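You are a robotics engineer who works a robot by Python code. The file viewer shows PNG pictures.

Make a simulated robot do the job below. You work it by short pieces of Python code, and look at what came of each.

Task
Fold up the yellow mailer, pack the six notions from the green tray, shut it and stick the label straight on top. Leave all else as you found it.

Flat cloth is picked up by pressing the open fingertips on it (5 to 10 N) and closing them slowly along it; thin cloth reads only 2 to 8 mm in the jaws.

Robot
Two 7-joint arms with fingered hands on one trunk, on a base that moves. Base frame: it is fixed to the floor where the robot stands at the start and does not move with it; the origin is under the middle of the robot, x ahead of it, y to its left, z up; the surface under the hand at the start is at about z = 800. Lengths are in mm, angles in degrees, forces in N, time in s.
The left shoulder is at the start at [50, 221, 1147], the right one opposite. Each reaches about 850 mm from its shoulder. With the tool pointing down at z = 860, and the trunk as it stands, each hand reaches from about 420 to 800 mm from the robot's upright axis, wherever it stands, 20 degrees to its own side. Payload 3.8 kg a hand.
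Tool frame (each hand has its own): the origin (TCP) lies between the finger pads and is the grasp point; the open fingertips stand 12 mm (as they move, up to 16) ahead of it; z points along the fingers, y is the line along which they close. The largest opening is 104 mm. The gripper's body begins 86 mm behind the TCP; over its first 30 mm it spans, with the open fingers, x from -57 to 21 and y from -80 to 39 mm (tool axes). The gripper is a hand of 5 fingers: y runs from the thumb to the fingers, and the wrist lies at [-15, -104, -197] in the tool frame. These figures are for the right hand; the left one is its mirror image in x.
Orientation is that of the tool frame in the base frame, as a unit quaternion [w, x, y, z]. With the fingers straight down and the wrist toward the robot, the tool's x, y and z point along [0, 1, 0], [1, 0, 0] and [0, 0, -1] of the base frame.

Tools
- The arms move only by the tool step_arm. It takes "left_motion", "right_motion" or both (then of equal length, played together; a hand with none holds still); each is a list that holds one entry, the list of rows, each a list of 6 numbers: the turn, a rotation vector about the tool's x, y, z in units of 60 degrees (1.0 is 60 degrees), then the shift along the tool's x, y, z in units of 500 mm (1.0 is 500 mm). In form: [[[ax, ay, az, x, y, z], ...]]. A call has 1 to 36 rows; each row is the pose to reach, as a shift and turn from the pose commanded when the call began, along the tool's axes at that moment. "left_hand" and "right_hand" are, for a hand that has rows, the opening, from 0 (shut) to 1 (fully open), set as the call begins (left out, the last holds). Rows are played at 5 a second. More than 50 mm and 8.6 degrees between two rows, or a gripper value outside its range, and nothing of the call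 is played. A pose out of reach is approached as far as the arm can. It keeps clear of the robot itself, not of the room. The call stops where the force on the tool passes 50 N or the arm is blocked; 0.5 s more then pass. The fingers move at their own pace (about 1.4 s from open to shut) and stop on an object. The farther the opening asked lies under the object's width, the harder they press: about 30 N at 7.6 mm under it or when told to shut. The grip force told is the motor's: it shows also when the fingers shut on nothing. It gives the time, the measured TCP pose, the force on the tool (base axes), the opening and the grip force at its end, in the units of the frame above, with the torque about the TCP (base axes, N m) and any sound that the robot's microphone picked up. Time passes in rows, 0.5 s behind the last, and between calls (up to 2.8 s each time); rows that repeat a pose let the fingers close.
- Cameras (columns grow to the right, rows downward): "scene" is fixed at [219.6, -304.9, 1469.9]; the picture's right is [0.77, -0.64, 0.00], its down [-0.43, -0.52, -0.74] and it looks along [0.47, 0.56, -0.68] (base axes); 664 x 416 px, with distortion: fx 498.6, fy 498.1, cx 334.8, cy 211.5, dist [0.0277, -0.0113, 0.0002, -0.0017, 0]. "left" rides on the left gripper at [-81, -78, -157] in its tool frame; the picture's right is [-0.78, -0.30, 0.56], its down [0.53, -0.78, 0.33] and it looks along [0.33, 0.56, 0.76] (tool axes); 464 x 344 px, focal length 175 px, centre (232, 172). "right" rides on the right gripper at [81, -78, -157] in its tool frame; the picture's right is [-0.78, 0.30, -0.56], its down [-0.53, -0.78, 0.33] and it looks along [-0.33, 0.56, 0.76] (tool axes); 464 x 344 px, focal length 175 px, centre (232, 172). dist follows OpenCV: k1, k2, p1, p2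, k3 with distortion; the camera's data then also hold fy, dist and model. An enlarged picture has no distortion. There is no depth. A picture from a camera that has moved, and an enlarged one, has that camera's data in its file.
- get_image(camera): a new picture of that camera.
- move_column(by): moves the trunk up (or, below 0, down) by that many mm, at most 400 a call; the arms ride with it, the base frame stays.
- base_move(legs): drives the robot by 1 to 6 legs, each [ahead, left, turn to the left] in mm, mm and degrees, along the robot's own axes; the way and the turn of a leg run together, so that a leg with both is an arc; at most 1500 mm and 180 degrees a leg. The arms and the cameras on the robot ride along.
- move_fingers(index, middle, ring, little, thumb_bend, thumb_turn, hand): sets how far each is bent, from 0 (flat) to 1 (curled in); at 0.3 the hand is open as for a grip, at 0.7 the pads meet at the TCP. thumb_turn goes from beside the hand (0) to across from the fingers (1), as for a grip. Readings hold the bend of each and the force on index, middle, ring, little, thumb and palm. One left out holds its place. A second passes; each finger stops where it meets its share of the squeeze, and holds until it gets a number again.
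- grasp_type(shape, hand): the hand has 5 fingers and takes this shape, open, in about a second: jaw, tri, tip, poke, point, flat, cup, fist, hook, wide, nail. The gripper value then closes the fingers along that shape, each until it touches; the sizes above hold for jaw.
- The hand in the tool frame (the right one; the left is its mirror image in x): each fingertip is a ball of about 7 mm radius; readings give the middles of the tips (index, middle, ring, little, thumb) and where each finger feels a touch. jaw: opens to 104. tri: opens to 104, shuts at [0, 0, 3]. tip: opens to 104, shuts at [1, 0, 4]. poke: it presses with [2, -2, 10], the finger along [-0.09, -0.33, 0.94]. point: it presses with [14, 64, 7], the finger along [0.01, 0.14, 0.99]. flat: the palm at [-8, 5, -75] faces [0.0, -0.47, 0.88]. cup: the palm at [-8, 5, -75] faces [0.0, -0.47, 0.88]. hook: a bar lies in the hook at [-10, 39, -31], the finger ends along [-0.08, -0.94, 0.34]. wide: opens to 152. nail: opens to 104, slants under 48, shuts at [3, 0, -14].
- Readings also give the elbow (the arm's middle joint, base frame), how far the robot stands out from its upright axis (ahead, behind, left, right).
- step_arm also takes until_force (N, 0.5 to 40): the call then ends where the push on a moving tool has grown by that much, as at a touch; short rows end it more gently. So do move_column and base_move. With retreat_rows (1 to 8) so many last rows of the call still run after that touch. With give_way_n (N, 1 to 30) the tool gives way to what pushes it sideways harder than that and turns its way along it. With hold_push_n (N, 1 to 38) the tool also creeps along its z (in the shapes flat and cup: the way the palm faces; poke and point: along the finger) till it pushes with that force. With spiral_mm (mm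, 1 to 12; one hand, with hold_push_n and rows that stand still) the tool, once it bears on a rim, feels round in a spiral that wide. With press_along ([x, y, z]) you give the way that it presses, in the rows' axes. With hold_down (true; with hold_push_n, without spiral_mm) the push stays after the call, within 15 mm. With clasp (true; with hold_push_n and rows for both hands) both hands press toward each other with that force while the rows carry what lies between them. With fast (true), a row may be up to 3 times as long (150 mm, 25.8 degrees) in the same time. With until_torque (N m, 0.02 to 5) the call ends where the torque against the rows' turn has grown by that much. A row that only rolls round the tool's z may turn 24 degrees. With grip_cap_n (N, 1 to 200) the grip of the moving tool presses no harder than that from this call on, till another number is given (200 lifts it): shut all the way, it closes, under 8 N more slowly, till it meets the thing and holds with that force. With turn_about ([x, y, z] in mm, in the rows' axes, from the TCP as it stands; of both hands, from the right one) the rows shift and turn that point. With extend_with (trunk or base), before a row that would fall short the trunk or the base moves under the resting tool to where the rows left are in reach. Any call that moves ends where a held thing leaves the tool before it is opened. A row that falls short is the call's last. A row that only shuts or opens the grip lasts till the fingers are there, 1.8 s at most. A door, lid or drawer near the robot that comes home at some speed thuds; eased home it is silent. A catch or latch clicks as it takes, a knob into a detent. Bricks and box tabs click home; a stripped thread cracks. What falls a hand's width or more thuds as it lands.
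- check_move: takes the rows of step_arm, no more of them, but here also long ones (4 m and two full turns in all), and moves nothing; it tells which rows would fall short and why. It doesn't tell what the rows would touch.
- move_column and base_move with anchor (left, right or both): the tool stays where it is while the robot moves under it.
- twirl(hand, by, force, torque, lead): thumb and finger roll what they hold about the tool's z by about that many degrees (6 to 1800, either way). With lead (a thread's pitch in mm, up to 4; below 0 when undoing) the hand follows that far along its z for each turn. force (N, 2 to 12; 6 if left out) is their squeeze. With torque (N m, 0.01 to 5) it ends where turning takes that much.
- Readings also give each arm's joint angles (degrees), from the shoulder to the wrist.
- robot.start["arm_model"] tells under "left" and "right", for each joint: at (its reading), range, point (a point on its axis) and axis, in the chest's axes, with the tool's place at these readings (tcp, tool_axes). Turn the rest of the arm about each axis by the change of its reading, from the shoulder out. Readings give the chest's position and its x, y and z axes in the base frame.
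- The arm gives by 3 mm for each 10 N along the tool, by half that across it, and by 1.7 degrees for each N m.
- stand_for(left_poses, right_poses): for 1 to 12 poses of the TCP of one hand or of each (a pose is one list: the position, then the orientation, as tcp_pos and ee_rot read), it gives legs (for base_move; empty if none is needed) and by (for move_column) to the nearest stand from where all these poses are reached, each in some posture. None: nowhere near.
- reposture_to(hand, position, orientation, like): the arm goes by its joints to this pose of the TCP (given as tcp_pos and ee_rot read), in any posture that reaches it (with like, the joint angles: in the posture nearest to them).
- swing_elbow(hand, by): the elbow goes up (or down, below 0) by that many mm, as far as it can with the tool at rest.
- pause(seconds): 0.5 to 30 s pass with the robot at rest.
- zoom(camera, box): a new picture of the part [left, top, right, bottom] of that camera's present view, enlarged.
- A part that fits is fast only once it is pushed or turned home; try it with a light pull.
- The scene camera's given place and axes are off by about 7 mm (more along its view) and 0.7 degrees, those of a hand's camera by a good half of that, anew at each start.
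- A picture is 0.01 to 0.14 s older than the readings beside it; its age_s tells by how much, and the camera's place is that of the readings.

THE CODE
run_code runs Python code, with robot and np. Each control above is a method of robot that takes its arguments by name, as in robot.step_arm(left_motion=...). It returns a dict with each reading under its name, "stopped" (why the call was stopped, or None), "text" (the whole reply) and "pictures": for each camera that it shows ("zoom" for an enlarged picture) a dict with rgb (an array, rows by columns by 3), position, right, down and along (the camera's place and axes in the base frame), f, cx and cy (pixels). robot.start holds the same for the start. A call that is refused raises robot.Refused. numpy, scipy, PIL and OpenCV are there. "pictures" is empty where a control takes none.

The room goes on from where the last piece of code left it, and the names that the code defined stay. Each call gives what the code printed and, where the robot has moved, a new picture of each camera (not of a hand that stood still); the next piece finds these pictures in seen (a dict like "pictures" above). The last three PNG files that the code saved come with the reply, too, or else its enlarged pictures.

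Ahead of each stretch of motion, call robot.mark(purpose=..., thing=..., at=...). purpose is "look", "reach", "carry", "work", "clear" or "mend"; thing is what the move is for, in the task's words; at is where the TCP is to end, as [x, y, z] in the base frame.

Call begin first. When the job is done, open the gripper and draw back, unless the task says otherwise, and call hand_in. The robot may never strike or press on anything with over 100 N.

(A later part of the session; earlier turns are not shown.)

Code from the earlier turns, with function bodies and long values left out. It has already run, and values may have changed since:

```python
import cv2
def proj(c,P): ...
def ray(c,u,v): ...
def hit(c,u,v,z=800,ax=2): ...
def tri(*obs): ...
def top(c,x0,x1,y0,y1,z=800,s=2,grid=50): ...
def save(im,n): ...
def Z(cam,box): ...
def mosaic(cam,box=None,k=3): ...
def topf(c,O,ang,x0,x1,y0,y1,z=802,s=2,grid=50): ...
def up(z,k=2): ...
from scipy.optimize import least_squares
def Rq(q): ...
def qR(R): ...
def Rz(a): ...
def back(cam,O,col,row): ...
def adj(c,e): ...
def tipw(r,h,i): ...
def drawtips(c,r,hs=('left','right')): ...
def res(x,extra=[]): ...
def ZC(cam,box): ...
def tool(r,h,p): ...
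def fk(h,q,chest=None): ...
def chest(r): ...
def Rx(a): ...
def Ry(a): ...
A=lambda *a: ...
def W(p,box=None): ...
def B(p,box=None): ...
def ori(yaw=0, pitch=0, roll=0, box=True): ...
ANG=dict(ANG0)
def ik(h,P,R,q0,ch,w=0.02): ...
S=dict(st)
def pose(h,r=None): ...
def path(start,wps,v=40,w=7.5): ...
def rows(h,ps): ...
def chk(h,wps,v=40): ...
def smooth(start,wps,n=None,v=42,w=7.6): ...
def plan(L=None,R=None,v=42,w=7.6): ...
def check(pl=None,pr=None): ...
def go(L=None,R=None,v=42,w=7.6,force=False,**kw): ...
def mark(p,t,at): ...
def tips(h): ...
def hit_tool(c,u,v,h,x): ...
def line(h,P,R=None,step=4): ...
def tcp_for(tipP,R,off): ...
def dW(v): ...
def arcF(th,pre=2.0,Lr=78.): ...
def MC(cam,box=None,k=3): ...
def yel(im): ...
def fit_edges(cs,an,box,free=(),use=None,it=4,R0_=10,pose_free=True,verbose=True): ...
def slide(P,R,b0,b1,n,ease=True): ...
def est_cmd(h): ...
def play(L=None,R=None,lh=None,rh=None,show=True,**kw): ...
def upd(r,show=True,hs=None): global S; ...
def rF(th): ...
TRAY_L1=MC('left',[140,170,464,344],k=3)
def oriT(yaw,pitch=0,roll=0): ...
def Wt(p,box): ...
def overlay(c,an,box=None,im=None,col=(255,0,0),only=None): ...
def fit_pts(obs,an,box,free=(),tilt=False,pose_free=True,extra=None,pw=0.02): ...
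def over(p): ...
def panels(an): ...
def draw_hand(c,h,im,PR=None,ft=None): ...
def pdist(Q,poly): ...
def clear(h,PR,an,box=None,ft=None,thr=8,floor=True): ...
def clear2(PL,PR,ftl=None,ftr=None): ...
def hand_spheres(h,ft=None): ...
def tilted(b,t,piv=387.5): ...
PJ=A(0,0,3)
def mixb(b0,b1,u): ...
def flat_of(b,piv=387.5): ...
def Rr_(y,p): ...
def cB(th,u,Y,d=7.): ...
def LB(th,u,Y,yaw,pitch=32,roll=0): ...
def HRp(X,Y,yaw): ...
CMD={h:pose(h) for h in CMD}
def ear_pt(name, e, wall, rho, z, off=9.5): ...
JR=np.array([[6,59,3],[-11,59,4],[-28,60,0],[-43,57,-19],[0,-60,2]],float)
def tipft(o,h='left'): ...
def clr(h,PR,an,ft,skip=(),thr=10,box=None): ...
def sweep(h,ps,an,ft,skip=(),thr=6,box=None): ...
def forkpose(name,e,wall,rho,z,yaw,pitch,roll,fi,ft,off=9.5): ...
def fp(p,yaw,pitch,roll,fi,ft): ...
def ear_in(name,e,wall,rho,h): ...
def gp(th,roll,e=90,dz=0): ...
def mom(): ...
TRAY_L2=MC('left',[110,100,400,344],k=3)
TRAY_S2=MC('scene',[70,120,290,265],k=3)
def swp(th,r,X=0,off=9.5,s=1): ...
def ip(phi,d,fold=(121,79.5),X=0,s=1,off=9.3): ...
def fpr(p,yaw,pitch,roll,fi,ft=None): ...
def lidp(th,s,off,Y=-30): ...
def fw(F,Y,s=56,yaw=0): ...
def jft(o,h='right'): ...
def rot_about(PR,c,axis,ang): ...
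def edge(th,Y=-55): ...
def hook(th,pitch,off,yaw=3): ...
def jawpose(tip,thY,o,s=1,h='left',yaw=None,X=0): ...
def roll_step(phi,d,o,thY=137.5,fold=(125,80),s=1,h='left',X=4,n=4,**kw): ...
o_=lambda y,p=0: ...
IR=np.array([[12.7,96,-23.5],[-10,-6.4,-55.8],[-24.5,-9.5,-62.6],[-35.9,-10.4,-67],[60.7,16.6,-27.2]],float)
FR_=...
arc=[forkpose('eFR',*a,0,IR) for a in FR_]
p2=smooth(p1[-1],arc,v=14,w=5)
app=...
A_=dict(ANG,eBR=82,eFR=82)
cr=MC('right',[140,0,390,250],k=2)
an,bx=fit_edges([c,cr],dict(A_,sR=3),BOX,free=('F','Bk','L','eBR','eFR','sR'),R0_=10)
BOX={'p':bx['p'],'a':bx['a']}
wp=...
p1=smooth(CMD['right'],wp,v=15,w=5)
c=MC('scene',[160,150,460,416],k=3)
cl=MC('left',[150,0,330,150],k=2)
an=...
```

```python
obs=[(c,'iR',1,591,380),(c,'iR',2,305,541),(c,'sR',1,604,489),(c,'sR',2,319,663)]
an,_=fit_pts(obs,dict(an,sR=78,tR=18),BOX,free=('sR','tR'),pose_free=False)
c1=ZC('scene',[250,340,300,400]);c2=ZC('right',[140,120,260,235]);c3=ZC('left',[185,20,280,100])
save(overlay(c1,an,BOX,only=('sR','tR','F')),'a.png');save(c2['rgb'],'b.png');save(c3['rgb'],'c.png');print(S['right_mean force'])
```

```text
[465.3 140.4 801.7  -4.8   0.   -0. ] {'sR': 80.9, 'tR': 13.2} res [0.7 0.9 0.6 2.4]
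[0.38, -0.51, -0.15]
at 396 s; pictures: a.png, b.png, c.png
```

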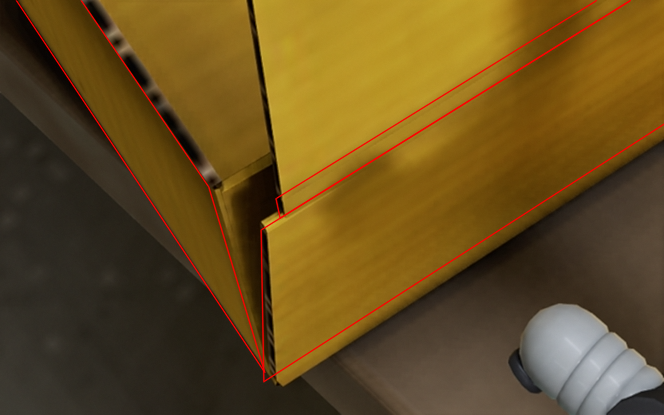

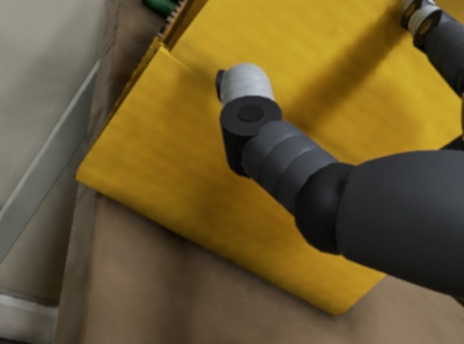

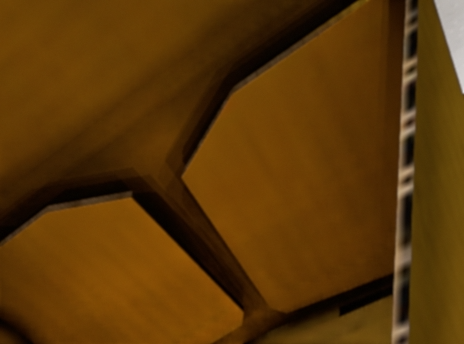

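```python
ANG.update(an);ANG.update(eFR=88,eBR=88)
mark('work','right inner wall of the mailer, rolled over',W((-10,-120,80)))
r=upd(robot.grasp_type(shape='jaw',hand='right'),hs=['right']);print(tips('right'))
ipr=lambda phi,d,fold=(127,79.5),X=0:ip(phi,d,fold,X=X,s=-1)
wp=[fpr((8,-152,130),88,40,0,1),fpr((4,-134,146),89,42,0,1),fpr(ipr(22,66,X=3),89,42,0,1),fpr(ipr(46,63,X=3),89,39,0,1),fpr(ipr(68,60,X=3),89,34,0,1)]
p1=smooth(CMD['right'],wp,v=11,w=5);print(len(p1),check(None,p1),clear2(pose('left'),p1[-1],None,JR))
r=play(R=p1,show='both');print(tips('right'))
c=MC('scene',[160,150,460,416],k=3);cl=MC('left',[150,0,330,150],k=2)
an,_=fit_edges([c,cl],dict(ANG,sR=89,tR=68),BOX,free=('sR','tR','F','Bk'),use=('sR','tR','iR','F','Bk','L','wR','Fl'),R0_=8,pose_free=False)
save(overlay(c,an,BOX),'s.png')
```

```text
t 396.6 stopped: None
  right box [6.1, -202.5, 67.8] F [0.6, -1.0, -0.6] w 94.7 ff [0.0, 0.9, 0.1, 0.1, 0.0, 0.0] q [31, 33, -20, 88, 108, -69, -73]
[[   2.3 -159.8   94.9]
 [  18.5 -154.5  100.5]
 [  33.9 -159.9  101.9]
 [  49.1 -173.2  112.8]
 [   2.7 -245.    30.9]]
13 every row is in reach ('f0', 'f1', 70)
t 399.7 stopped: None
  left box [-6.2, 40.0, 10.0] F [-3.4, 2.1, 29.0] w 93.4 ff [0.0, 16.4, 0.0, 0.1, 11.6, 0.0] q [38, 31, -26, 91, 68, -77, -46]
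  right box [-8.5, -124.8, 80.7] F [0.1, -1.3, 2.3] w 98.1 ff [1.9, 0.4, 0.0, 0.0, 0.0, 0.0] q [36, 29, -29, 92, 98, -63, -62]
[[ -13.1  -76.1  109. ]
 [   2.6  -73.2  112.5]
 [  19.   -76.5  113.6]
 [  35.7  -89.   128.5]
 [  -8.8 -172.6   45.3]]
box [465.33 140.42  -4.77] {'sR': np.float64(87.6), 'tR': np.float64(69.1), 'F': np.float64(86.9), 'Bk': np.float64(84.7)} n 235 med 0.31
at 400 s; pictures: scene, right, s.png
```

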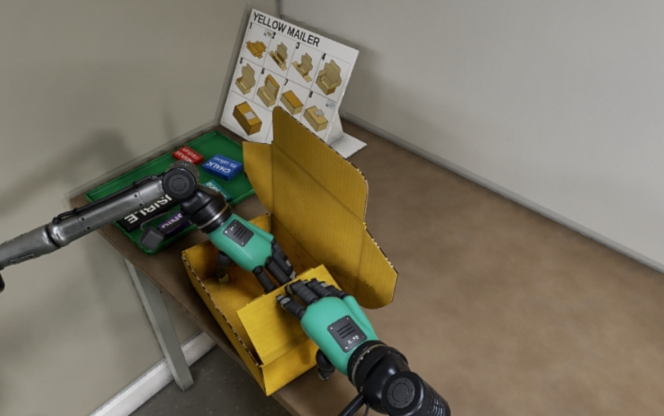

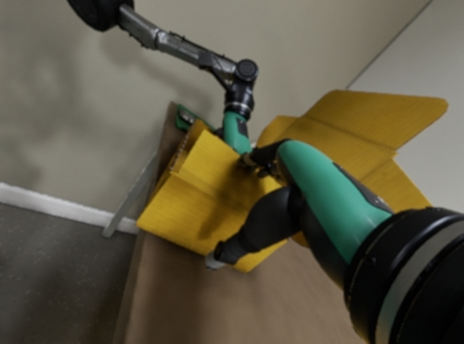

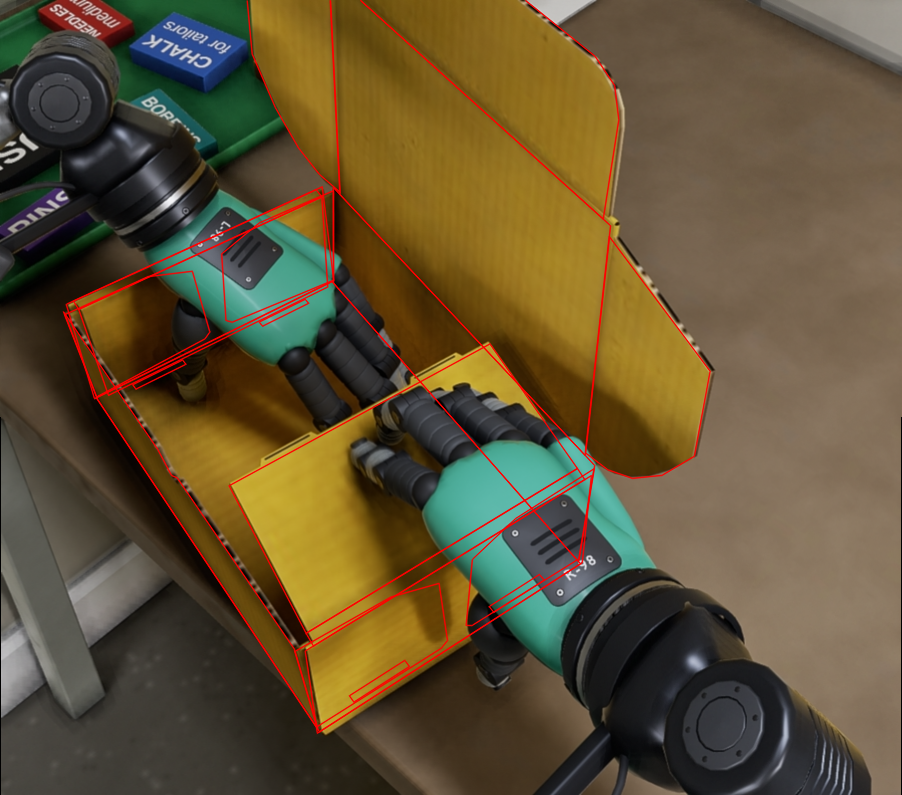

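```python
ANG.update(an)
r=roll_step(93,55,0.6,thY=138.5,fold=(127,79.5),s=-1,h='right',n=5);print(tips('right')[[1,4]])
r=roll_step(121,57,0.51,thY=137,s=-1,h='right');print(tips('right')[[1,4]])
r=roll_step(147,62,0.39,thY=137,fold=(123,80),s=-1,h='right');print(tips('right')[[1,4]])
o=0.27;R=ori(90,0);PR=(tcp_for(W((-7,-136,19)),R,jft(o)[4]),R);print(np.round(B(PR[0]+R@jft(o)[1])))
r=play(R=smooth(CMD['right'],[PR],n=4),rh=o,show='both');print(tips('right')[[1,4]])
c=MC('scene',[200,250,400,416],k=2);cl=ZC('left',[160,20,290,130]);save(c['rgb'],'s.png');save(cl['rgb'],'l.png')
```

```text
pitch 31.4 [[4.0, -72.0, 86.0], [-7.0, -138.0, 47.0]]
t 403.7 stopped: None
  right box [-7.1, -106.4, 68.9] F [-0.3, -1.4, 1.1] w 63.9 ff [0.5, 1.3, 0.1, 0.0, 0.6, 0.0] q [39, 27, -33, 90, 96, -62, -61]
[[   4.6  -71.1   85.8]
 [  -6.7 -139.5   45.7]]
pitch 16.6 [[4.0, -71.0, 59.0], [-7.0, -137.0, 41.0]]
t 405.0 stopped: None
  right box [-7.5, -103.3, 52.7] F [0.4, -4.5, 5.3] w 51.8 ff [2.3, 0.4, 0.2, 0.0, 4.8, 0.2] q [47, 27, -41, 91, 83, -66, -49]
   right off last row by [-0.5  2.3 -1.9] 0.3
[[   3.9  -70.3   57.6]
 [  -7.1 -135.6   40.3]]
pitch 2.5 [[4.0, -81.0, 33.0], [-7.0, -137.0, 32.0]]
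t 406.3 stopped: None
  right box [-6.8, -110.6, 37.8] F [0.3, -3.6, 2.1] w 39.1 ff [1.7, 0.4, 0.6, 0.0, 6.3, 0.0] q [54, 25, -48, 89, 74, -73, -40]
[[   3.9  -85.3   36.4]
 [  -6.8 -136.7   34.4]]
[  4. -93.  18.]
t 407.6 stopped: None
  left box [-5.5, 39.4, 10.5] F [-1.6, 1.7, 28.4] w 93.5 ff [0.0, 16.6, 0.1, 0.0, 11.3, 0.0] q [38, 31, -26, 91, 68, -77, -46]
  right box [-6.6, -115.5, 28.7] F [-0.2, -5.3, 8.9] w 26.9 ff [3.7, 0.8, 0.0, 0.0, 9.0, 0.1] q [54, 25, -49, 88, 72, -74, -39]
   right off last row by [ 0.4 -0.7  4.3] 0.3
[[   4.   -99.    25.5]
 [  -6.4 -134.9   26.6]]
at 408 s; pictures: scene, right, s.png, l.png
```

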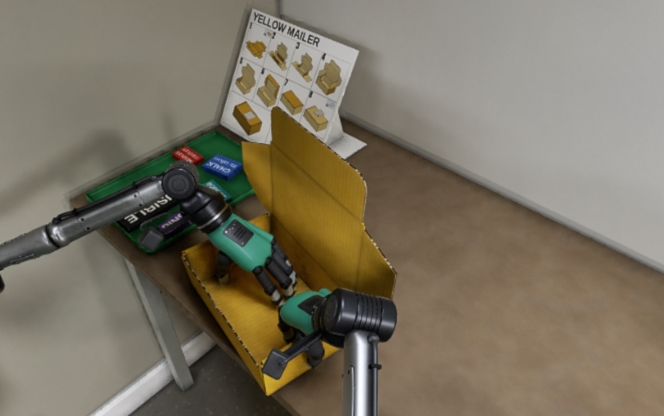

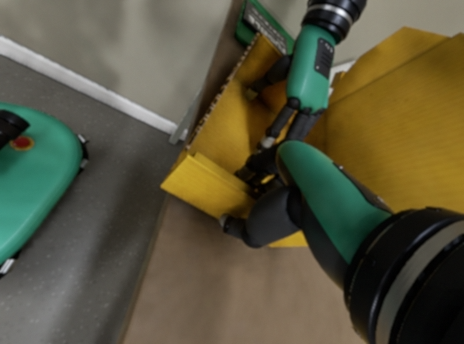

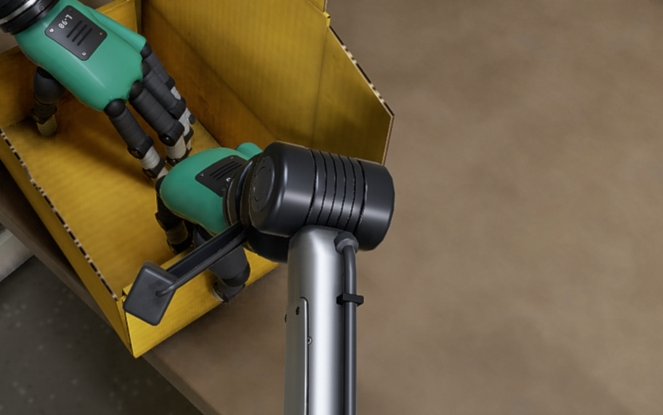

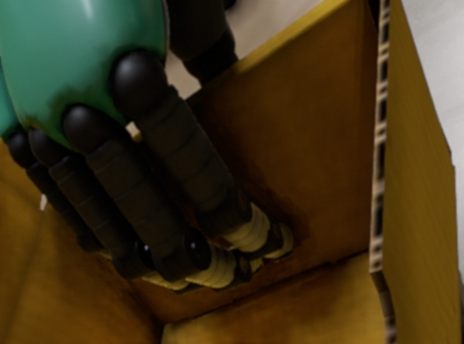

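```python
R=ori(90,0);PR=(tcp_for(W((-7,-115,15.5)),R,PJ),R)
r=play(R=smooth(CMD['right'],[PR],n=3),rh=0.33);print(tips('right')[[1,4]])
R=ori(90,4);PR=(tcp_for(W((-7,-123.8,16)),R,PJ),R)
r=play(R=smooth(CMD['right'],[PR],n=3)+[PR]*6,rh=0,show='both');print(tips('right'),S['right_touch'])
cl=ZC('left',[160,20,290,130]);save(cl['rgb'],'l.png')
```

```text
t 410.8 stopped: None
  right box [-7.5, -116.0, 13.5] F [-0.6, 1.4, 1.3] w 32.9 ff [0.5, 0.3, 0.4, 0.0, 0.1, 0.0] q [53, 25, -50, 87, 72, -73, -41]
   right off last row by [-0.4 -1.3 -5.4] 0.3
[[   3.1  -91.1    9.6]
 [  -6.5 -143.1    9.7]]
t 413.1 stopped: None
  left box [-5.8, 40.7, 11.6] F [-2.9, 3.8, 27.8] w 93.5 ff [0.0, 16.3, 0.0, 0.1, 11.1, 0.0] q [39, 31, -26, 91, 68, -77, -46]
  right box [-5.8, -126.4, 18.7] F [-1.0, -8.2, -5.0] w 11.9 ff [9.6, 5.3, 1.5, 0.1, 24.3, 0.0] q [51, 28, -47, 88, 76, -71, -44]
[[ -10.9 -116.5   17.6]
 [   4.9 -116.2   16.8]
 [  21.7 -114.3   19.9]
 [  36.1 -112.9   31.9]
 [  -5.9 -134.5   17.6]] [[4.7, 6.6, 1.6], [-11.3, 5.7, 1.2], [-28.1, 6.1, -1.5], None, [0.1, -3.3, 2.2]]
at 413 s; pictures: scene, right, l.png
```

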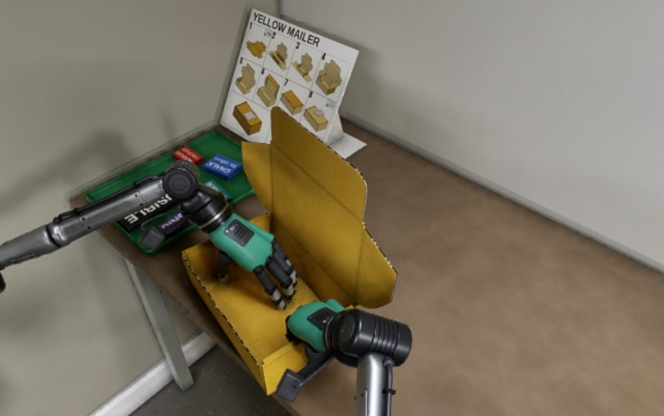

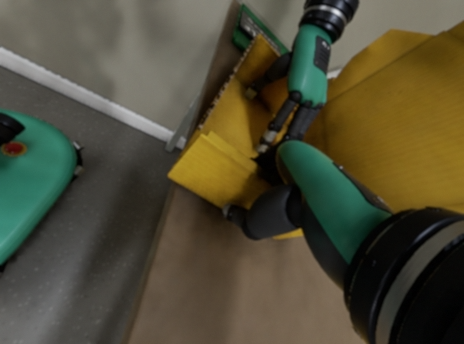

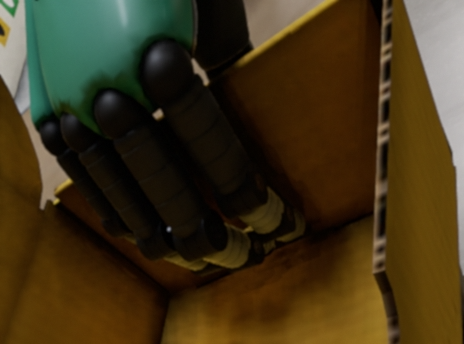

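```python
P,R=CMD['right']
r=play(R=[(P+dW((0,-1.5,-2)),R)],rh=0,grip_cap_n=6)
ANG.update(sR=89.5,tR=100,iR=81,eFR=90,eBR=90)
JLn=np.array([[-5.8,59,3],[11.2,59.5,4.3],[28.3,59.4,0.2],[43,57,-19],[0,-59,2]],float)
tp=fp((-47,-124,101),-8,10,0,0,JLn)
wl=[(W((-8,40,55)),ori(-60,0)),(W((-30,20,125)),ori(-42,2)),fp((-48,-85,135),-16,8,0,0,JLn),fp((-50,-118,120),-9,10,0,0,JLn),tp]
pl=smooth(CMD['left'],wl,v=32)
print(len(pl),sweep('left',pl[1:],ANG,JLn,thr=10),[clear2(p,pose('right'),JLn)[2] for p in pl],check(pl))
mark('reach','top of the right inner wall',tp[0])
r=play(L=pl,show='both');print(tips('left'),tips('right')[[1,4]])
c=MC('scene',[160,150,460,416],k=3);cl=MC('left',[140,60,330,260],k=2)
an,bx=fit_edges([c,cl],ANG,BOX,free=('F','Bk','L'),R0_=6)
im=overlay(cl,an,bx,only=('sR','tR','iR','F'));t=tips('left')[0]
for z,col in((t[2],(255,0,255)),(81,(0,255,255))):
    u=proj(cl,W((t[0],t[1],z)));cv2.circle(im,(int(u[0]),int(u[1])),2,col,-1)
save(im,'l.png');save(overlay(c,an,bx),'s.png')
```

```text
t 415.8 stopped: None
  right box [-5.6, -127.6, 18.5] F [-1.3, -4.8, -1.7] w 11.3 ff [0.4, 1.8, 0.5, 0.0, 7.4, 0.0] q [51, 28, -47, 88, 76, -71, -44]
   right off last row by [ 1.6 -1.4  2. ] 0.3
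11 {} [73, 68, 68, 64, 60, 50, 40, 37, 30, 21, 14] every row is in reach
t 418.6 stopped: None
  left box [-102.7, -108.1, 86.2] F [0.3, 0.5, 0.0] w 102.1 ff [0.0, 0.0, 0.0, 0.1, 0.0, 0.1] q [30, 22, -48, 133, 4, -93, 41]
  right box [-4.4, -124.7, 18.2] F [0.1, -0.5, 1.8] w 10.9 ff [1.3, 2.0, 0.4, 0.1, 3.8, 0.0] q [51, 27, -47, 89, 76, -71, -44]
   left off last row by [ 1.6  2.  -7.5] 1.2
[[ -45.4 -122.    92.9]
 [ -42.1 -106.2   91.6]
 [ -39.7  -90.2   95.4]
 [ -44.3  -73.8  113.6]
 [-161.1  -99.1   76. ]] [[   7.2 -112.3   16.4]
 [  -4.4 -132.7   16.1]]
box [468.43 144.52  -4.77] {'F': np.float64(86.8), 'Bk': np.float64(84.8), 'L': np.float64(3.4)} n 261 med 0.34
at 419 s; pictures: scene, left, l.png, s.png
```

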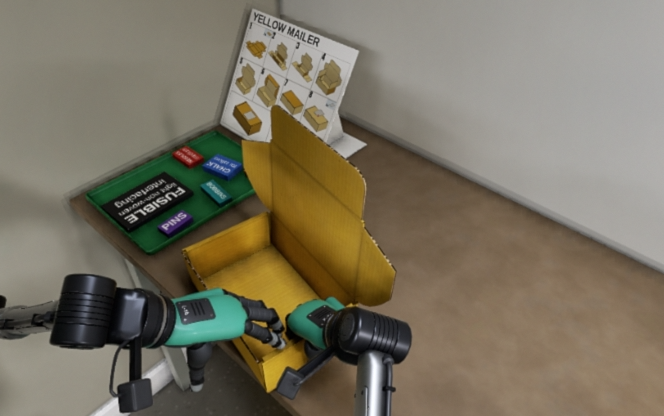

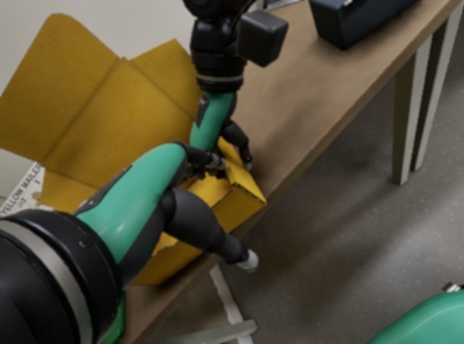

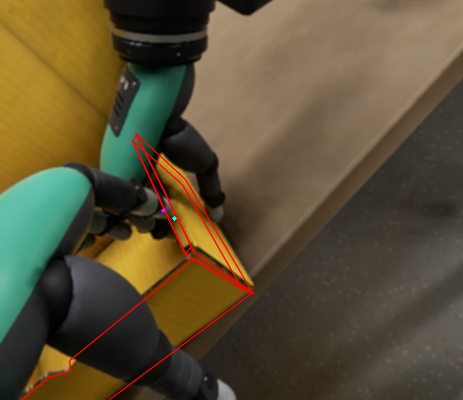

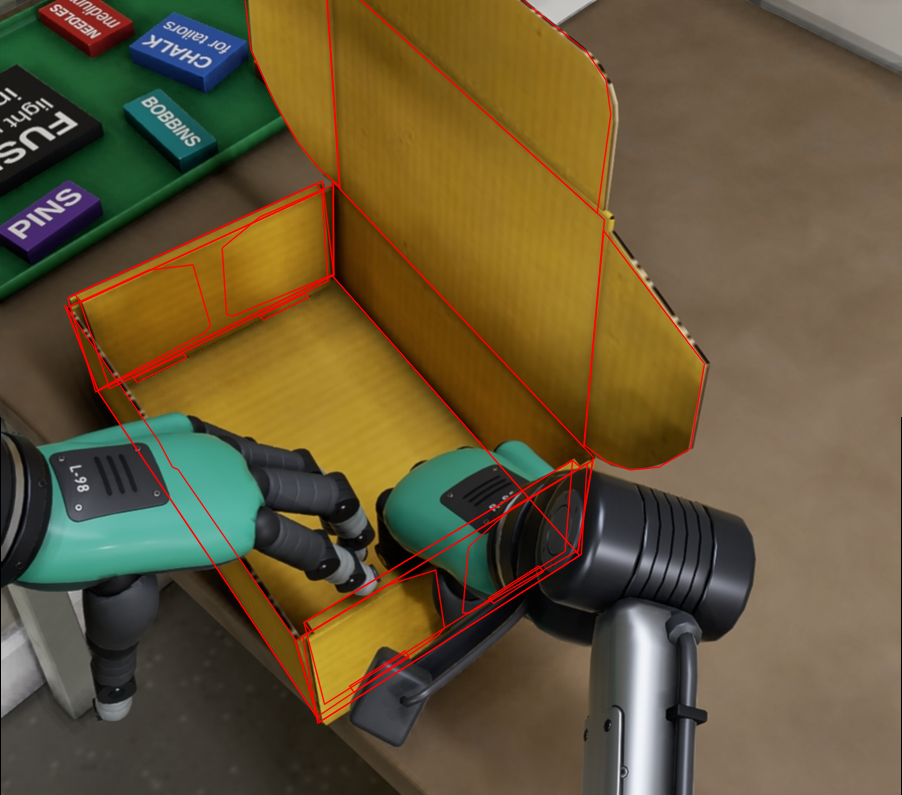

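```python
BOX={'p':bx['p'],'a':bx['a']};ANG.update(an)
P,R=CMD['left'];PR=(P+dW((-1,-0.5,-3)),R)
mark('work','right inner wall of the mailer, tabs pressed home',PR[0])
r=play(L=[PR]*7,hold_push_n=16,show='both');print(tips('left')[0],S['left_touch'],S['right_touch'])
```

```text
t 420.4 stopped: None
  | heard: click, click
  left box [-104.4, -114.6, 75.1] F [-2.7, 0.8, 15.4] w 101.2 ff [14.5, 0.0, 0.0, 0.1, 0.0, 0.0] q [28, 24, -49, 133, 1, -88, 42]
  right box [-8.7, -130.0, 18.2] F [2.1, -0.1, 0.6] w 10.9 ff [1.4, 2.0, 0.0, 0.0, 3.4, 0.1] q [51, 27, -47, 88, 76, -71, -44]
   left off last row by [  2.9  -1.8 -12.7] 0.6
[ -46.6 -128.7   85. ] [[-5.0, 60.3, 5.4], None, None, None, None] [[4.8, 7.1, 3.3], [-10.7, 6.4, 2.5], None, None, [0.1, -3.4, 2.9]]
at 420 s; pictures: scene, left
```

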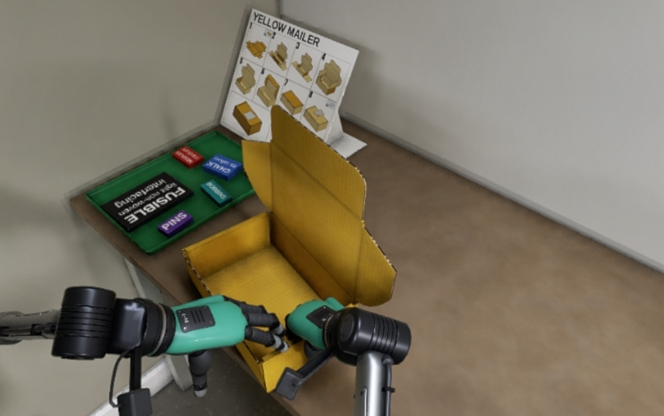

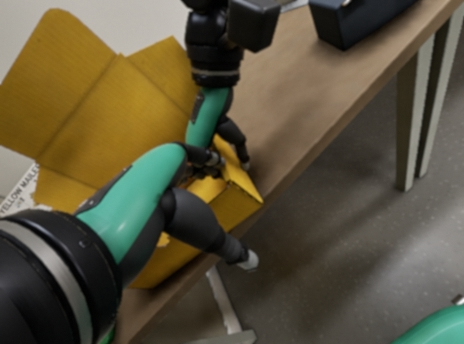

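```python
TS=MC('scene',[70,120,290,265],k=5)
save(TS['rgb'],'s.png');save(TRAY_L2['rgb'],'l2.png');save(TRAY_L1['rgb'],'l1.png');print(TS['rgb'].shape,TRAY_L2['rgb'].shape,TRAY_L1['rgb'].shape)
```

```text
(725, 1094, 3) (730, 868, 3) (520, 969, 3)
at 420 s; pictures: s.png, l2.png, l1.png
```

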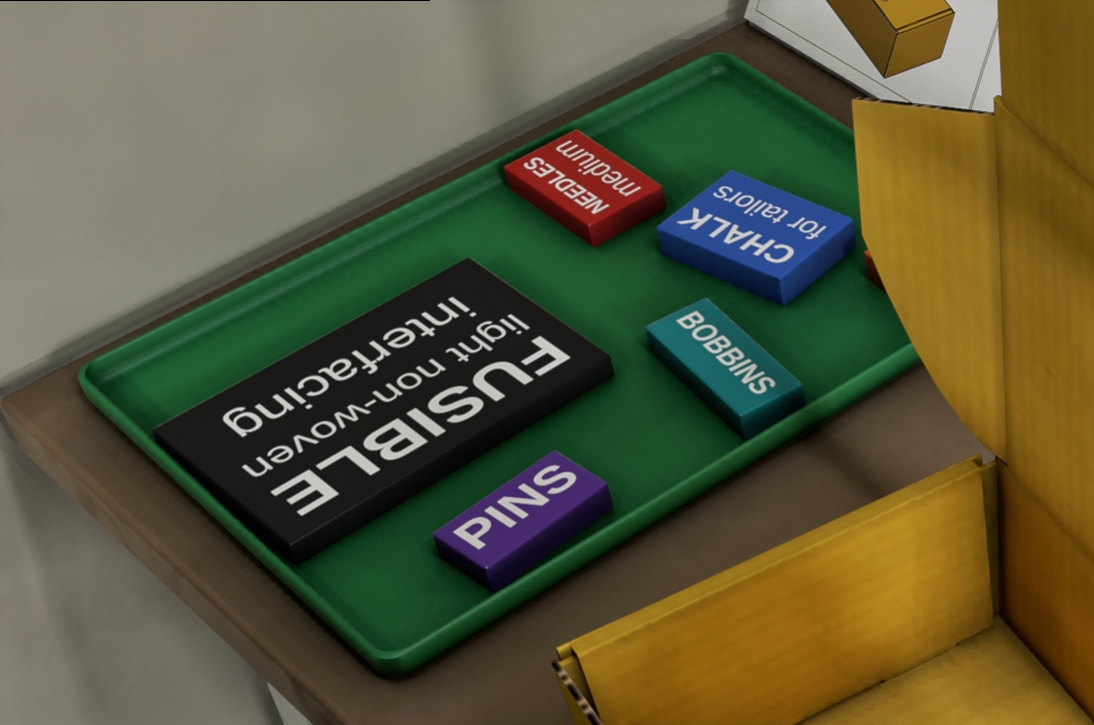

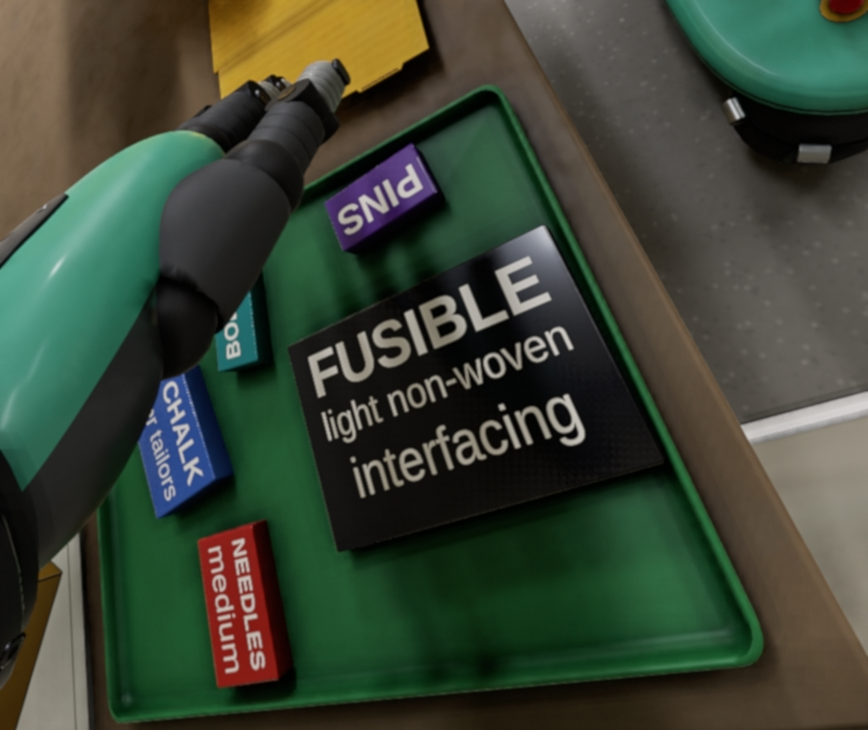

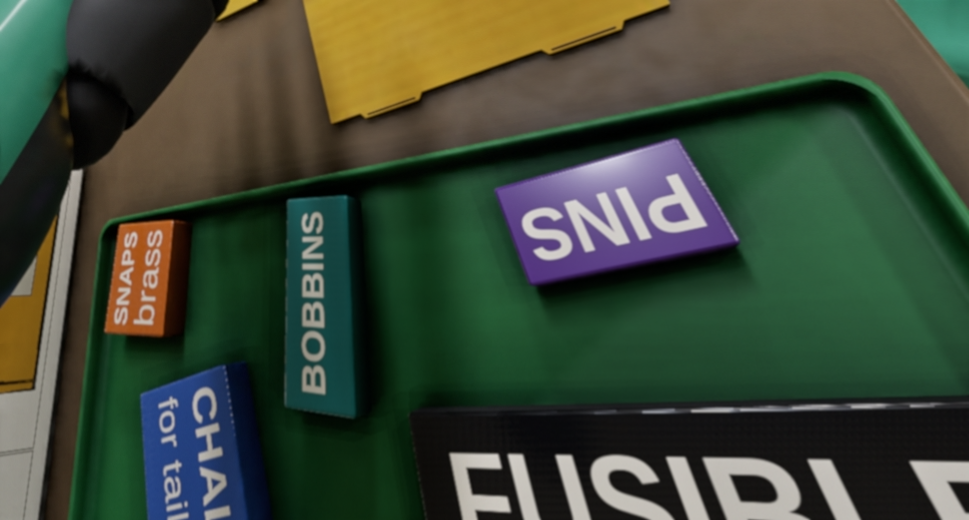

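```python
SG={'NR':(-1,-1),'NL':(-1,1),'FL':(1,1),'FR':(1,-1)}
O={'FUSIBLE':[(TS,'NL',155,429),(TS,'FL',468,258),(TS,'FR',610,356),(TS,'NR',293,546),(TRAY_L2,'NR',545,226),(TRAY_L2,'FR',289,347),(TRAY_L2,'FL',337,551),(TRAY_L2,'NL',665,464),(TRAY_L1,'FR',411,410),(TS,'FRb',613,375)],
'PINS':[(TS,'NL',434,535),(TS,'FL',555,451),(TS,'FR',608,484),(TS,'NR',488,569),(TRAY_L2,'NR',413,143),(TRAY_L2,'FR',325,201),(TRAY_L2,'FL',343,251),(TRAY_L2,'NL',438,193),(TRAY_L1,'NR',677,139),(TRAY_L1,'FR',496,188),(TRAY_L1,'FL',531,284),(TRAY_L1,'NL',738,241),(TS,'FRb',612,507)],
'BOBBINS':[(TS,'NL',646,328),(TS,'FL',708,298),(TS,'FR',802,385),(TS,'NR',741,417),(TRAY_L2,'FL',220,370),(TRAY_L2,'NL',257,363),(TRAY_L1,'FR',287,199),(TRAY_L1,'NR',347,195),(TRAY_L1,'NL',355,417),(TRAY_L1,'FL',284,406),(TS,'NLb',649,346)],
'CHALK':[(TS,'NL',657,229),(TS,'FL',732,171),(TS,'FR',853,220),(TS,'NR',781,279),(TRAY_L2,'NL',215,482),(TRAY_L2,'FL',156,517),(TRAY_L1,'NR',225,365),(TRAY_L1,'FR',141,393),(TS,'NRb',783,304)],
'NEEDLES':[(TS,'NL',504,166),(TS,'FL',576,130),(TS,'FR',663,186),(TS,'NR',592,226),(TRAY_L2,'FR',198,539),(TRAY_L2,'NR',252,523),(TRAY_L2,'NL',277,680),(TRAY_L2,'FL',217,687),(TS,'NRb',595,247)],
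'SNAPS':[(TRAY_L1,'FR',120,224),(TRAY_L1,'NR',173,220),(TRAY_L1,'NL',163,336),(TRAY_L1,'FL',105,333)]}
def corner(v,k):
    s=SG[k[:2]];return A(v[0],v[1],v[6] if k.endswith('b') else v[5])+Rz(v[2])@A(s[0]*v[3]/2,s[1]*v[4]/2,0)
def fit_item(ob):
    p=np.mean([hit(c,u,v,818) for c,k,u,v in ob],0);v0=np.r_[p[:2],0,50,50,818,802.5]
    def f(v): return np.r_[np.concatenate([(proj(c,corner(v,k))-[u,w])*((corner(v,k)-c['position'])@c['along'])/c['f'] for c,k,u,w in ob]),(v-v0)[5:]*0.02]
    s=least_squares(f,v0);return s.x,np.abs(s.fun).max()
IT={}
for n,ob in O.items(): IT[n],e=fit_item(ob);print(n,np.round(IT[n],1),round(e,1))
im=TRAY_S2['rgb'];save(cv2.resize(im[60:220,480:664],None,fx=4,fy=4,interpolation=cv2.INTER_CUBIC),'s.png')
for nm,cc,pts in(('rim',TS,[(84,368),(390,658),(722,57)]),): print([np.round(hit(cc,u,v,816)) for u,v in pts])
```

```text
FUSIBLE [435.5 511.9   7.6 147.5  98.8 817.8 808.1] 1.1
PINS [444.1 411.7  11.7  58.3  31.  819.8 808. ] 1.4
BOBBINS [549.4 438.9   0.3  29.3  74.2 821.5 811. ] 1.6
CHALK [605.6 505.8  17.6  48.7  69.1 822.6 809.1] 1.1
NEEDLES [567.  588.6   6.6  38.7  64.8 820.  808.5] 0.7
SNAPS [654.2 433.8   1.9  39.6  50.3 820.1 802.5] 0.2
[array([349., 609., 816.]), array([371., 376., 816.]), array([667., 637., 816.])]
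at 420 s; pictures: s.png
```

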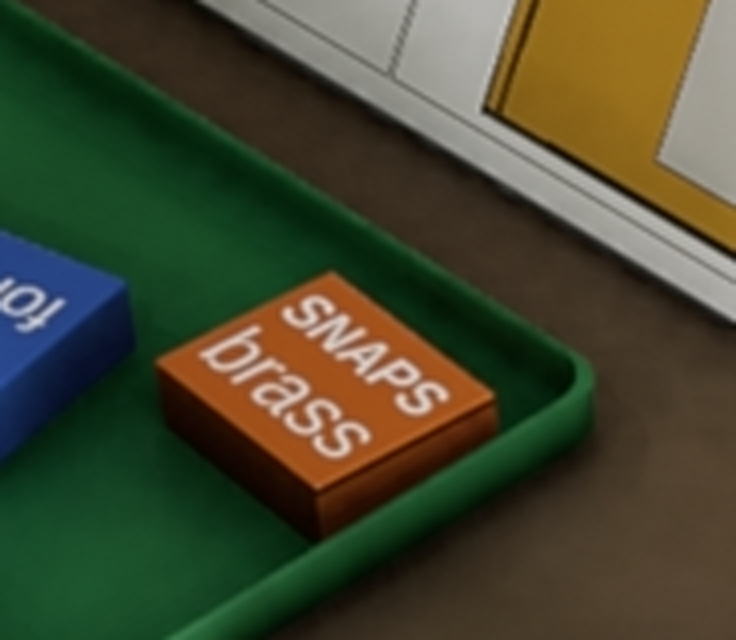

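```python
f=lambda u,v:(480+u/4-0.375,60+v/4-0.375)
O['SNAPS']+=[(TRAY_S2,k,*f(u,v)) for k,u,v in(('NL',156,363),('FL',331,270),('FR',496,396),('NR',316,487),('NLb',162,420))]
IT['SNAPS'],e=fit_item(O['SNAPS']);print(np.round(IT['SNAPS'],1),round(e,1),[np.round(hit(TRAY_S2,*f(u,v),816)) for u,v in((200,125),(540,340),(560,400),(300,550))])
c=MC('scene',[160,80,460,416],k=3)
an,bx=fit_edges([c],ANG,BOX,free=('F','Bk','L','wL','wR','Fl'),R0_=6);BOX={'p':bx['p'],'a':bx['a']};ANG.update(an)
NB={'p':A(472,143,801.7),'a':6.0}
def fpb(p,yaw,pitch,roll,fi,ft,box):
    R=Rz(box['a'])@ori(yaw,pitch,roll,box=False);return tcp_for(W(p,box),R,ft[fi]),R
J6=jft(.6,'left');P,R=CMD['left']
wl=[(P+A(-3,0,48),R),fpb((-45,30,178),-32,18,0,0,J6,NB),fpb((0,195,178),-60,28,0,0,J6,NB),fpb((45,235,165),-72,33,0,0,J6,NB)]
pl=smooth(CMD['left'],wl,v=38);n=len(pl)
Pr,Rr=est_cmd('right');CMD['right']=(Pr,Rr);pr=[(Pr,Rr)]*2+[(Pr+A(0,0,1),Rr)]
sl=slide(Pr+A(0,0,1),Rr,BOX,NB,n-3);pr+=[(p,Rz(6*min(1,(k+1)/(n-5)))@r_) for k,(p,r_) in enumerate(sl)]
print(n,sweep('left',pl[2:],ANG,J6,thr=12,box=NB),[clear2(a,b,J6)[2] for a,b in zip(pl,pr)],check(pl,pr))
```

```text
[650.2 433.8   1.7  39.3  49.3 823.6 809.7] 0.6 [array([682., 522., 816.]), array([691., 426., 816.]), array([684., 409., 816.]), array([624., 404., 816.])]
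box [468.4  144.57  -4.79] {'F': np.float64(86.8), 'Bk': np.float64(84.3), 'L': np.float64(2.4), 'wL': np.float64(16.7), 'wR': np.float64(1.8), 'Fl': np.float64(3.4)} n 314 med 0.3
14 {} [33, 37, 43, 59, 86, 119, 150, 182, 215, 247, 274, 296, 313, 326] every row is in reach
at 420 s; pictures: scene, 1179_zoom.png, 1180_zoom.png, 1181_zoom.png
```

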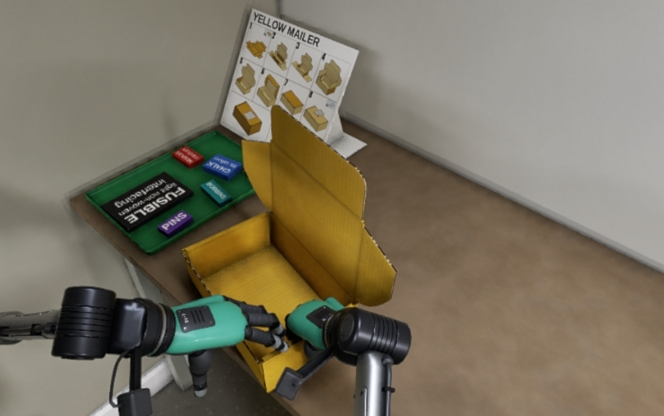

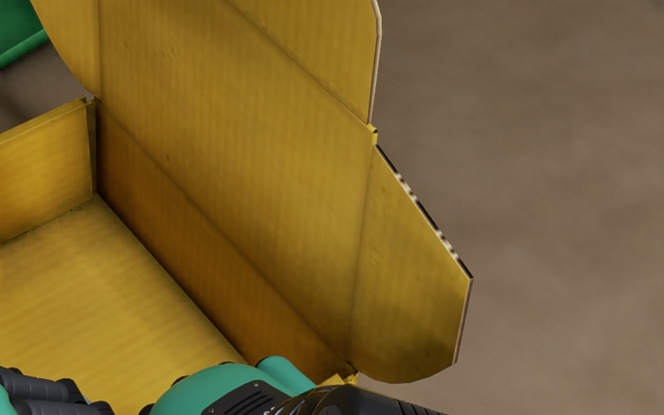

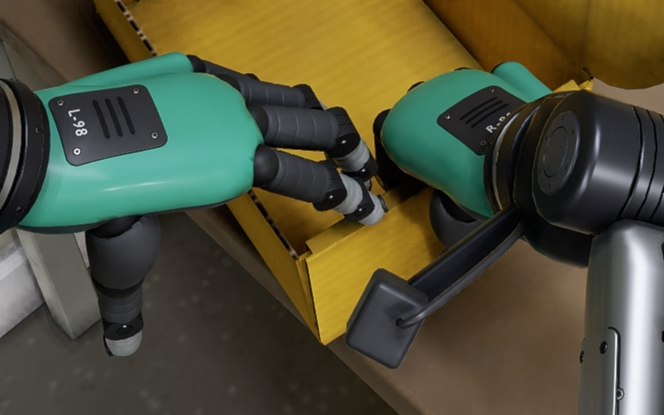

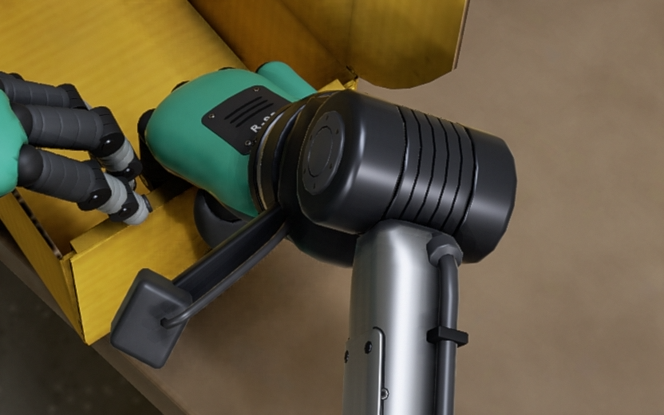

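```python
print(sweep('left',pl[2:],ANG,JLn,thr=12,box=NB))
mark('reach','left wing of the lid',pl[-1][0])
r=play(L=pl,R=pr,rh=0,grip_cap_n=200,show='both')
c=MC('scene',[120,60,460,416],k=3)
an,bx=fit_edges([c],ANG,NB,free=('F','Bk','L'),R0_=16);an,bx=fit_edges([c],an,bx,free=('F','Bk','L','wL','wR','Fl'),R0_=6)
save(overlay(c,an,bx),'s.png')
```

```text
{}
t 424.2 stopped: None
  left box [-9.5, 269.6, 142.0] F [0.3, -0.4, 0.3] w 101.2 ff [0.0, 0.1, 0.0, 0.1, 0.0, 0.0] q [48, 44, -2, 57, 105, -95, -78]
  right box [19.1, -129.0, 17.0] F [-0.3, 0.6, -0.4] w 7.8 ff [15.0, 9.2, 1.7, 0.0, 25.7, 0.0] q [59, 20, -48, 69, 84, -81, -67]
   left off last row by [-2.4 -1.  -5. ] 0.4
   right off last row by [-0.2  1.6 -2. ] 0.4
box [470.98 142.74   4.71] {'F': np.float64(86.9), 'Bk': np.float64(85.0), 'L': np.float64(1.4)} n 499 med 0.52
box [470.89 142.94   4.77] {'F': np.float64(86.8), 'Bk': np.float64(85.8), 'L': np.float64(0.6), 'wL': np.float64(14.6), 'wR': np.float64(1.1), 'Fl': np.float64(2.0)} n 302 med 0.22
at 424 s; pictures: scene, right, left, s.png
```

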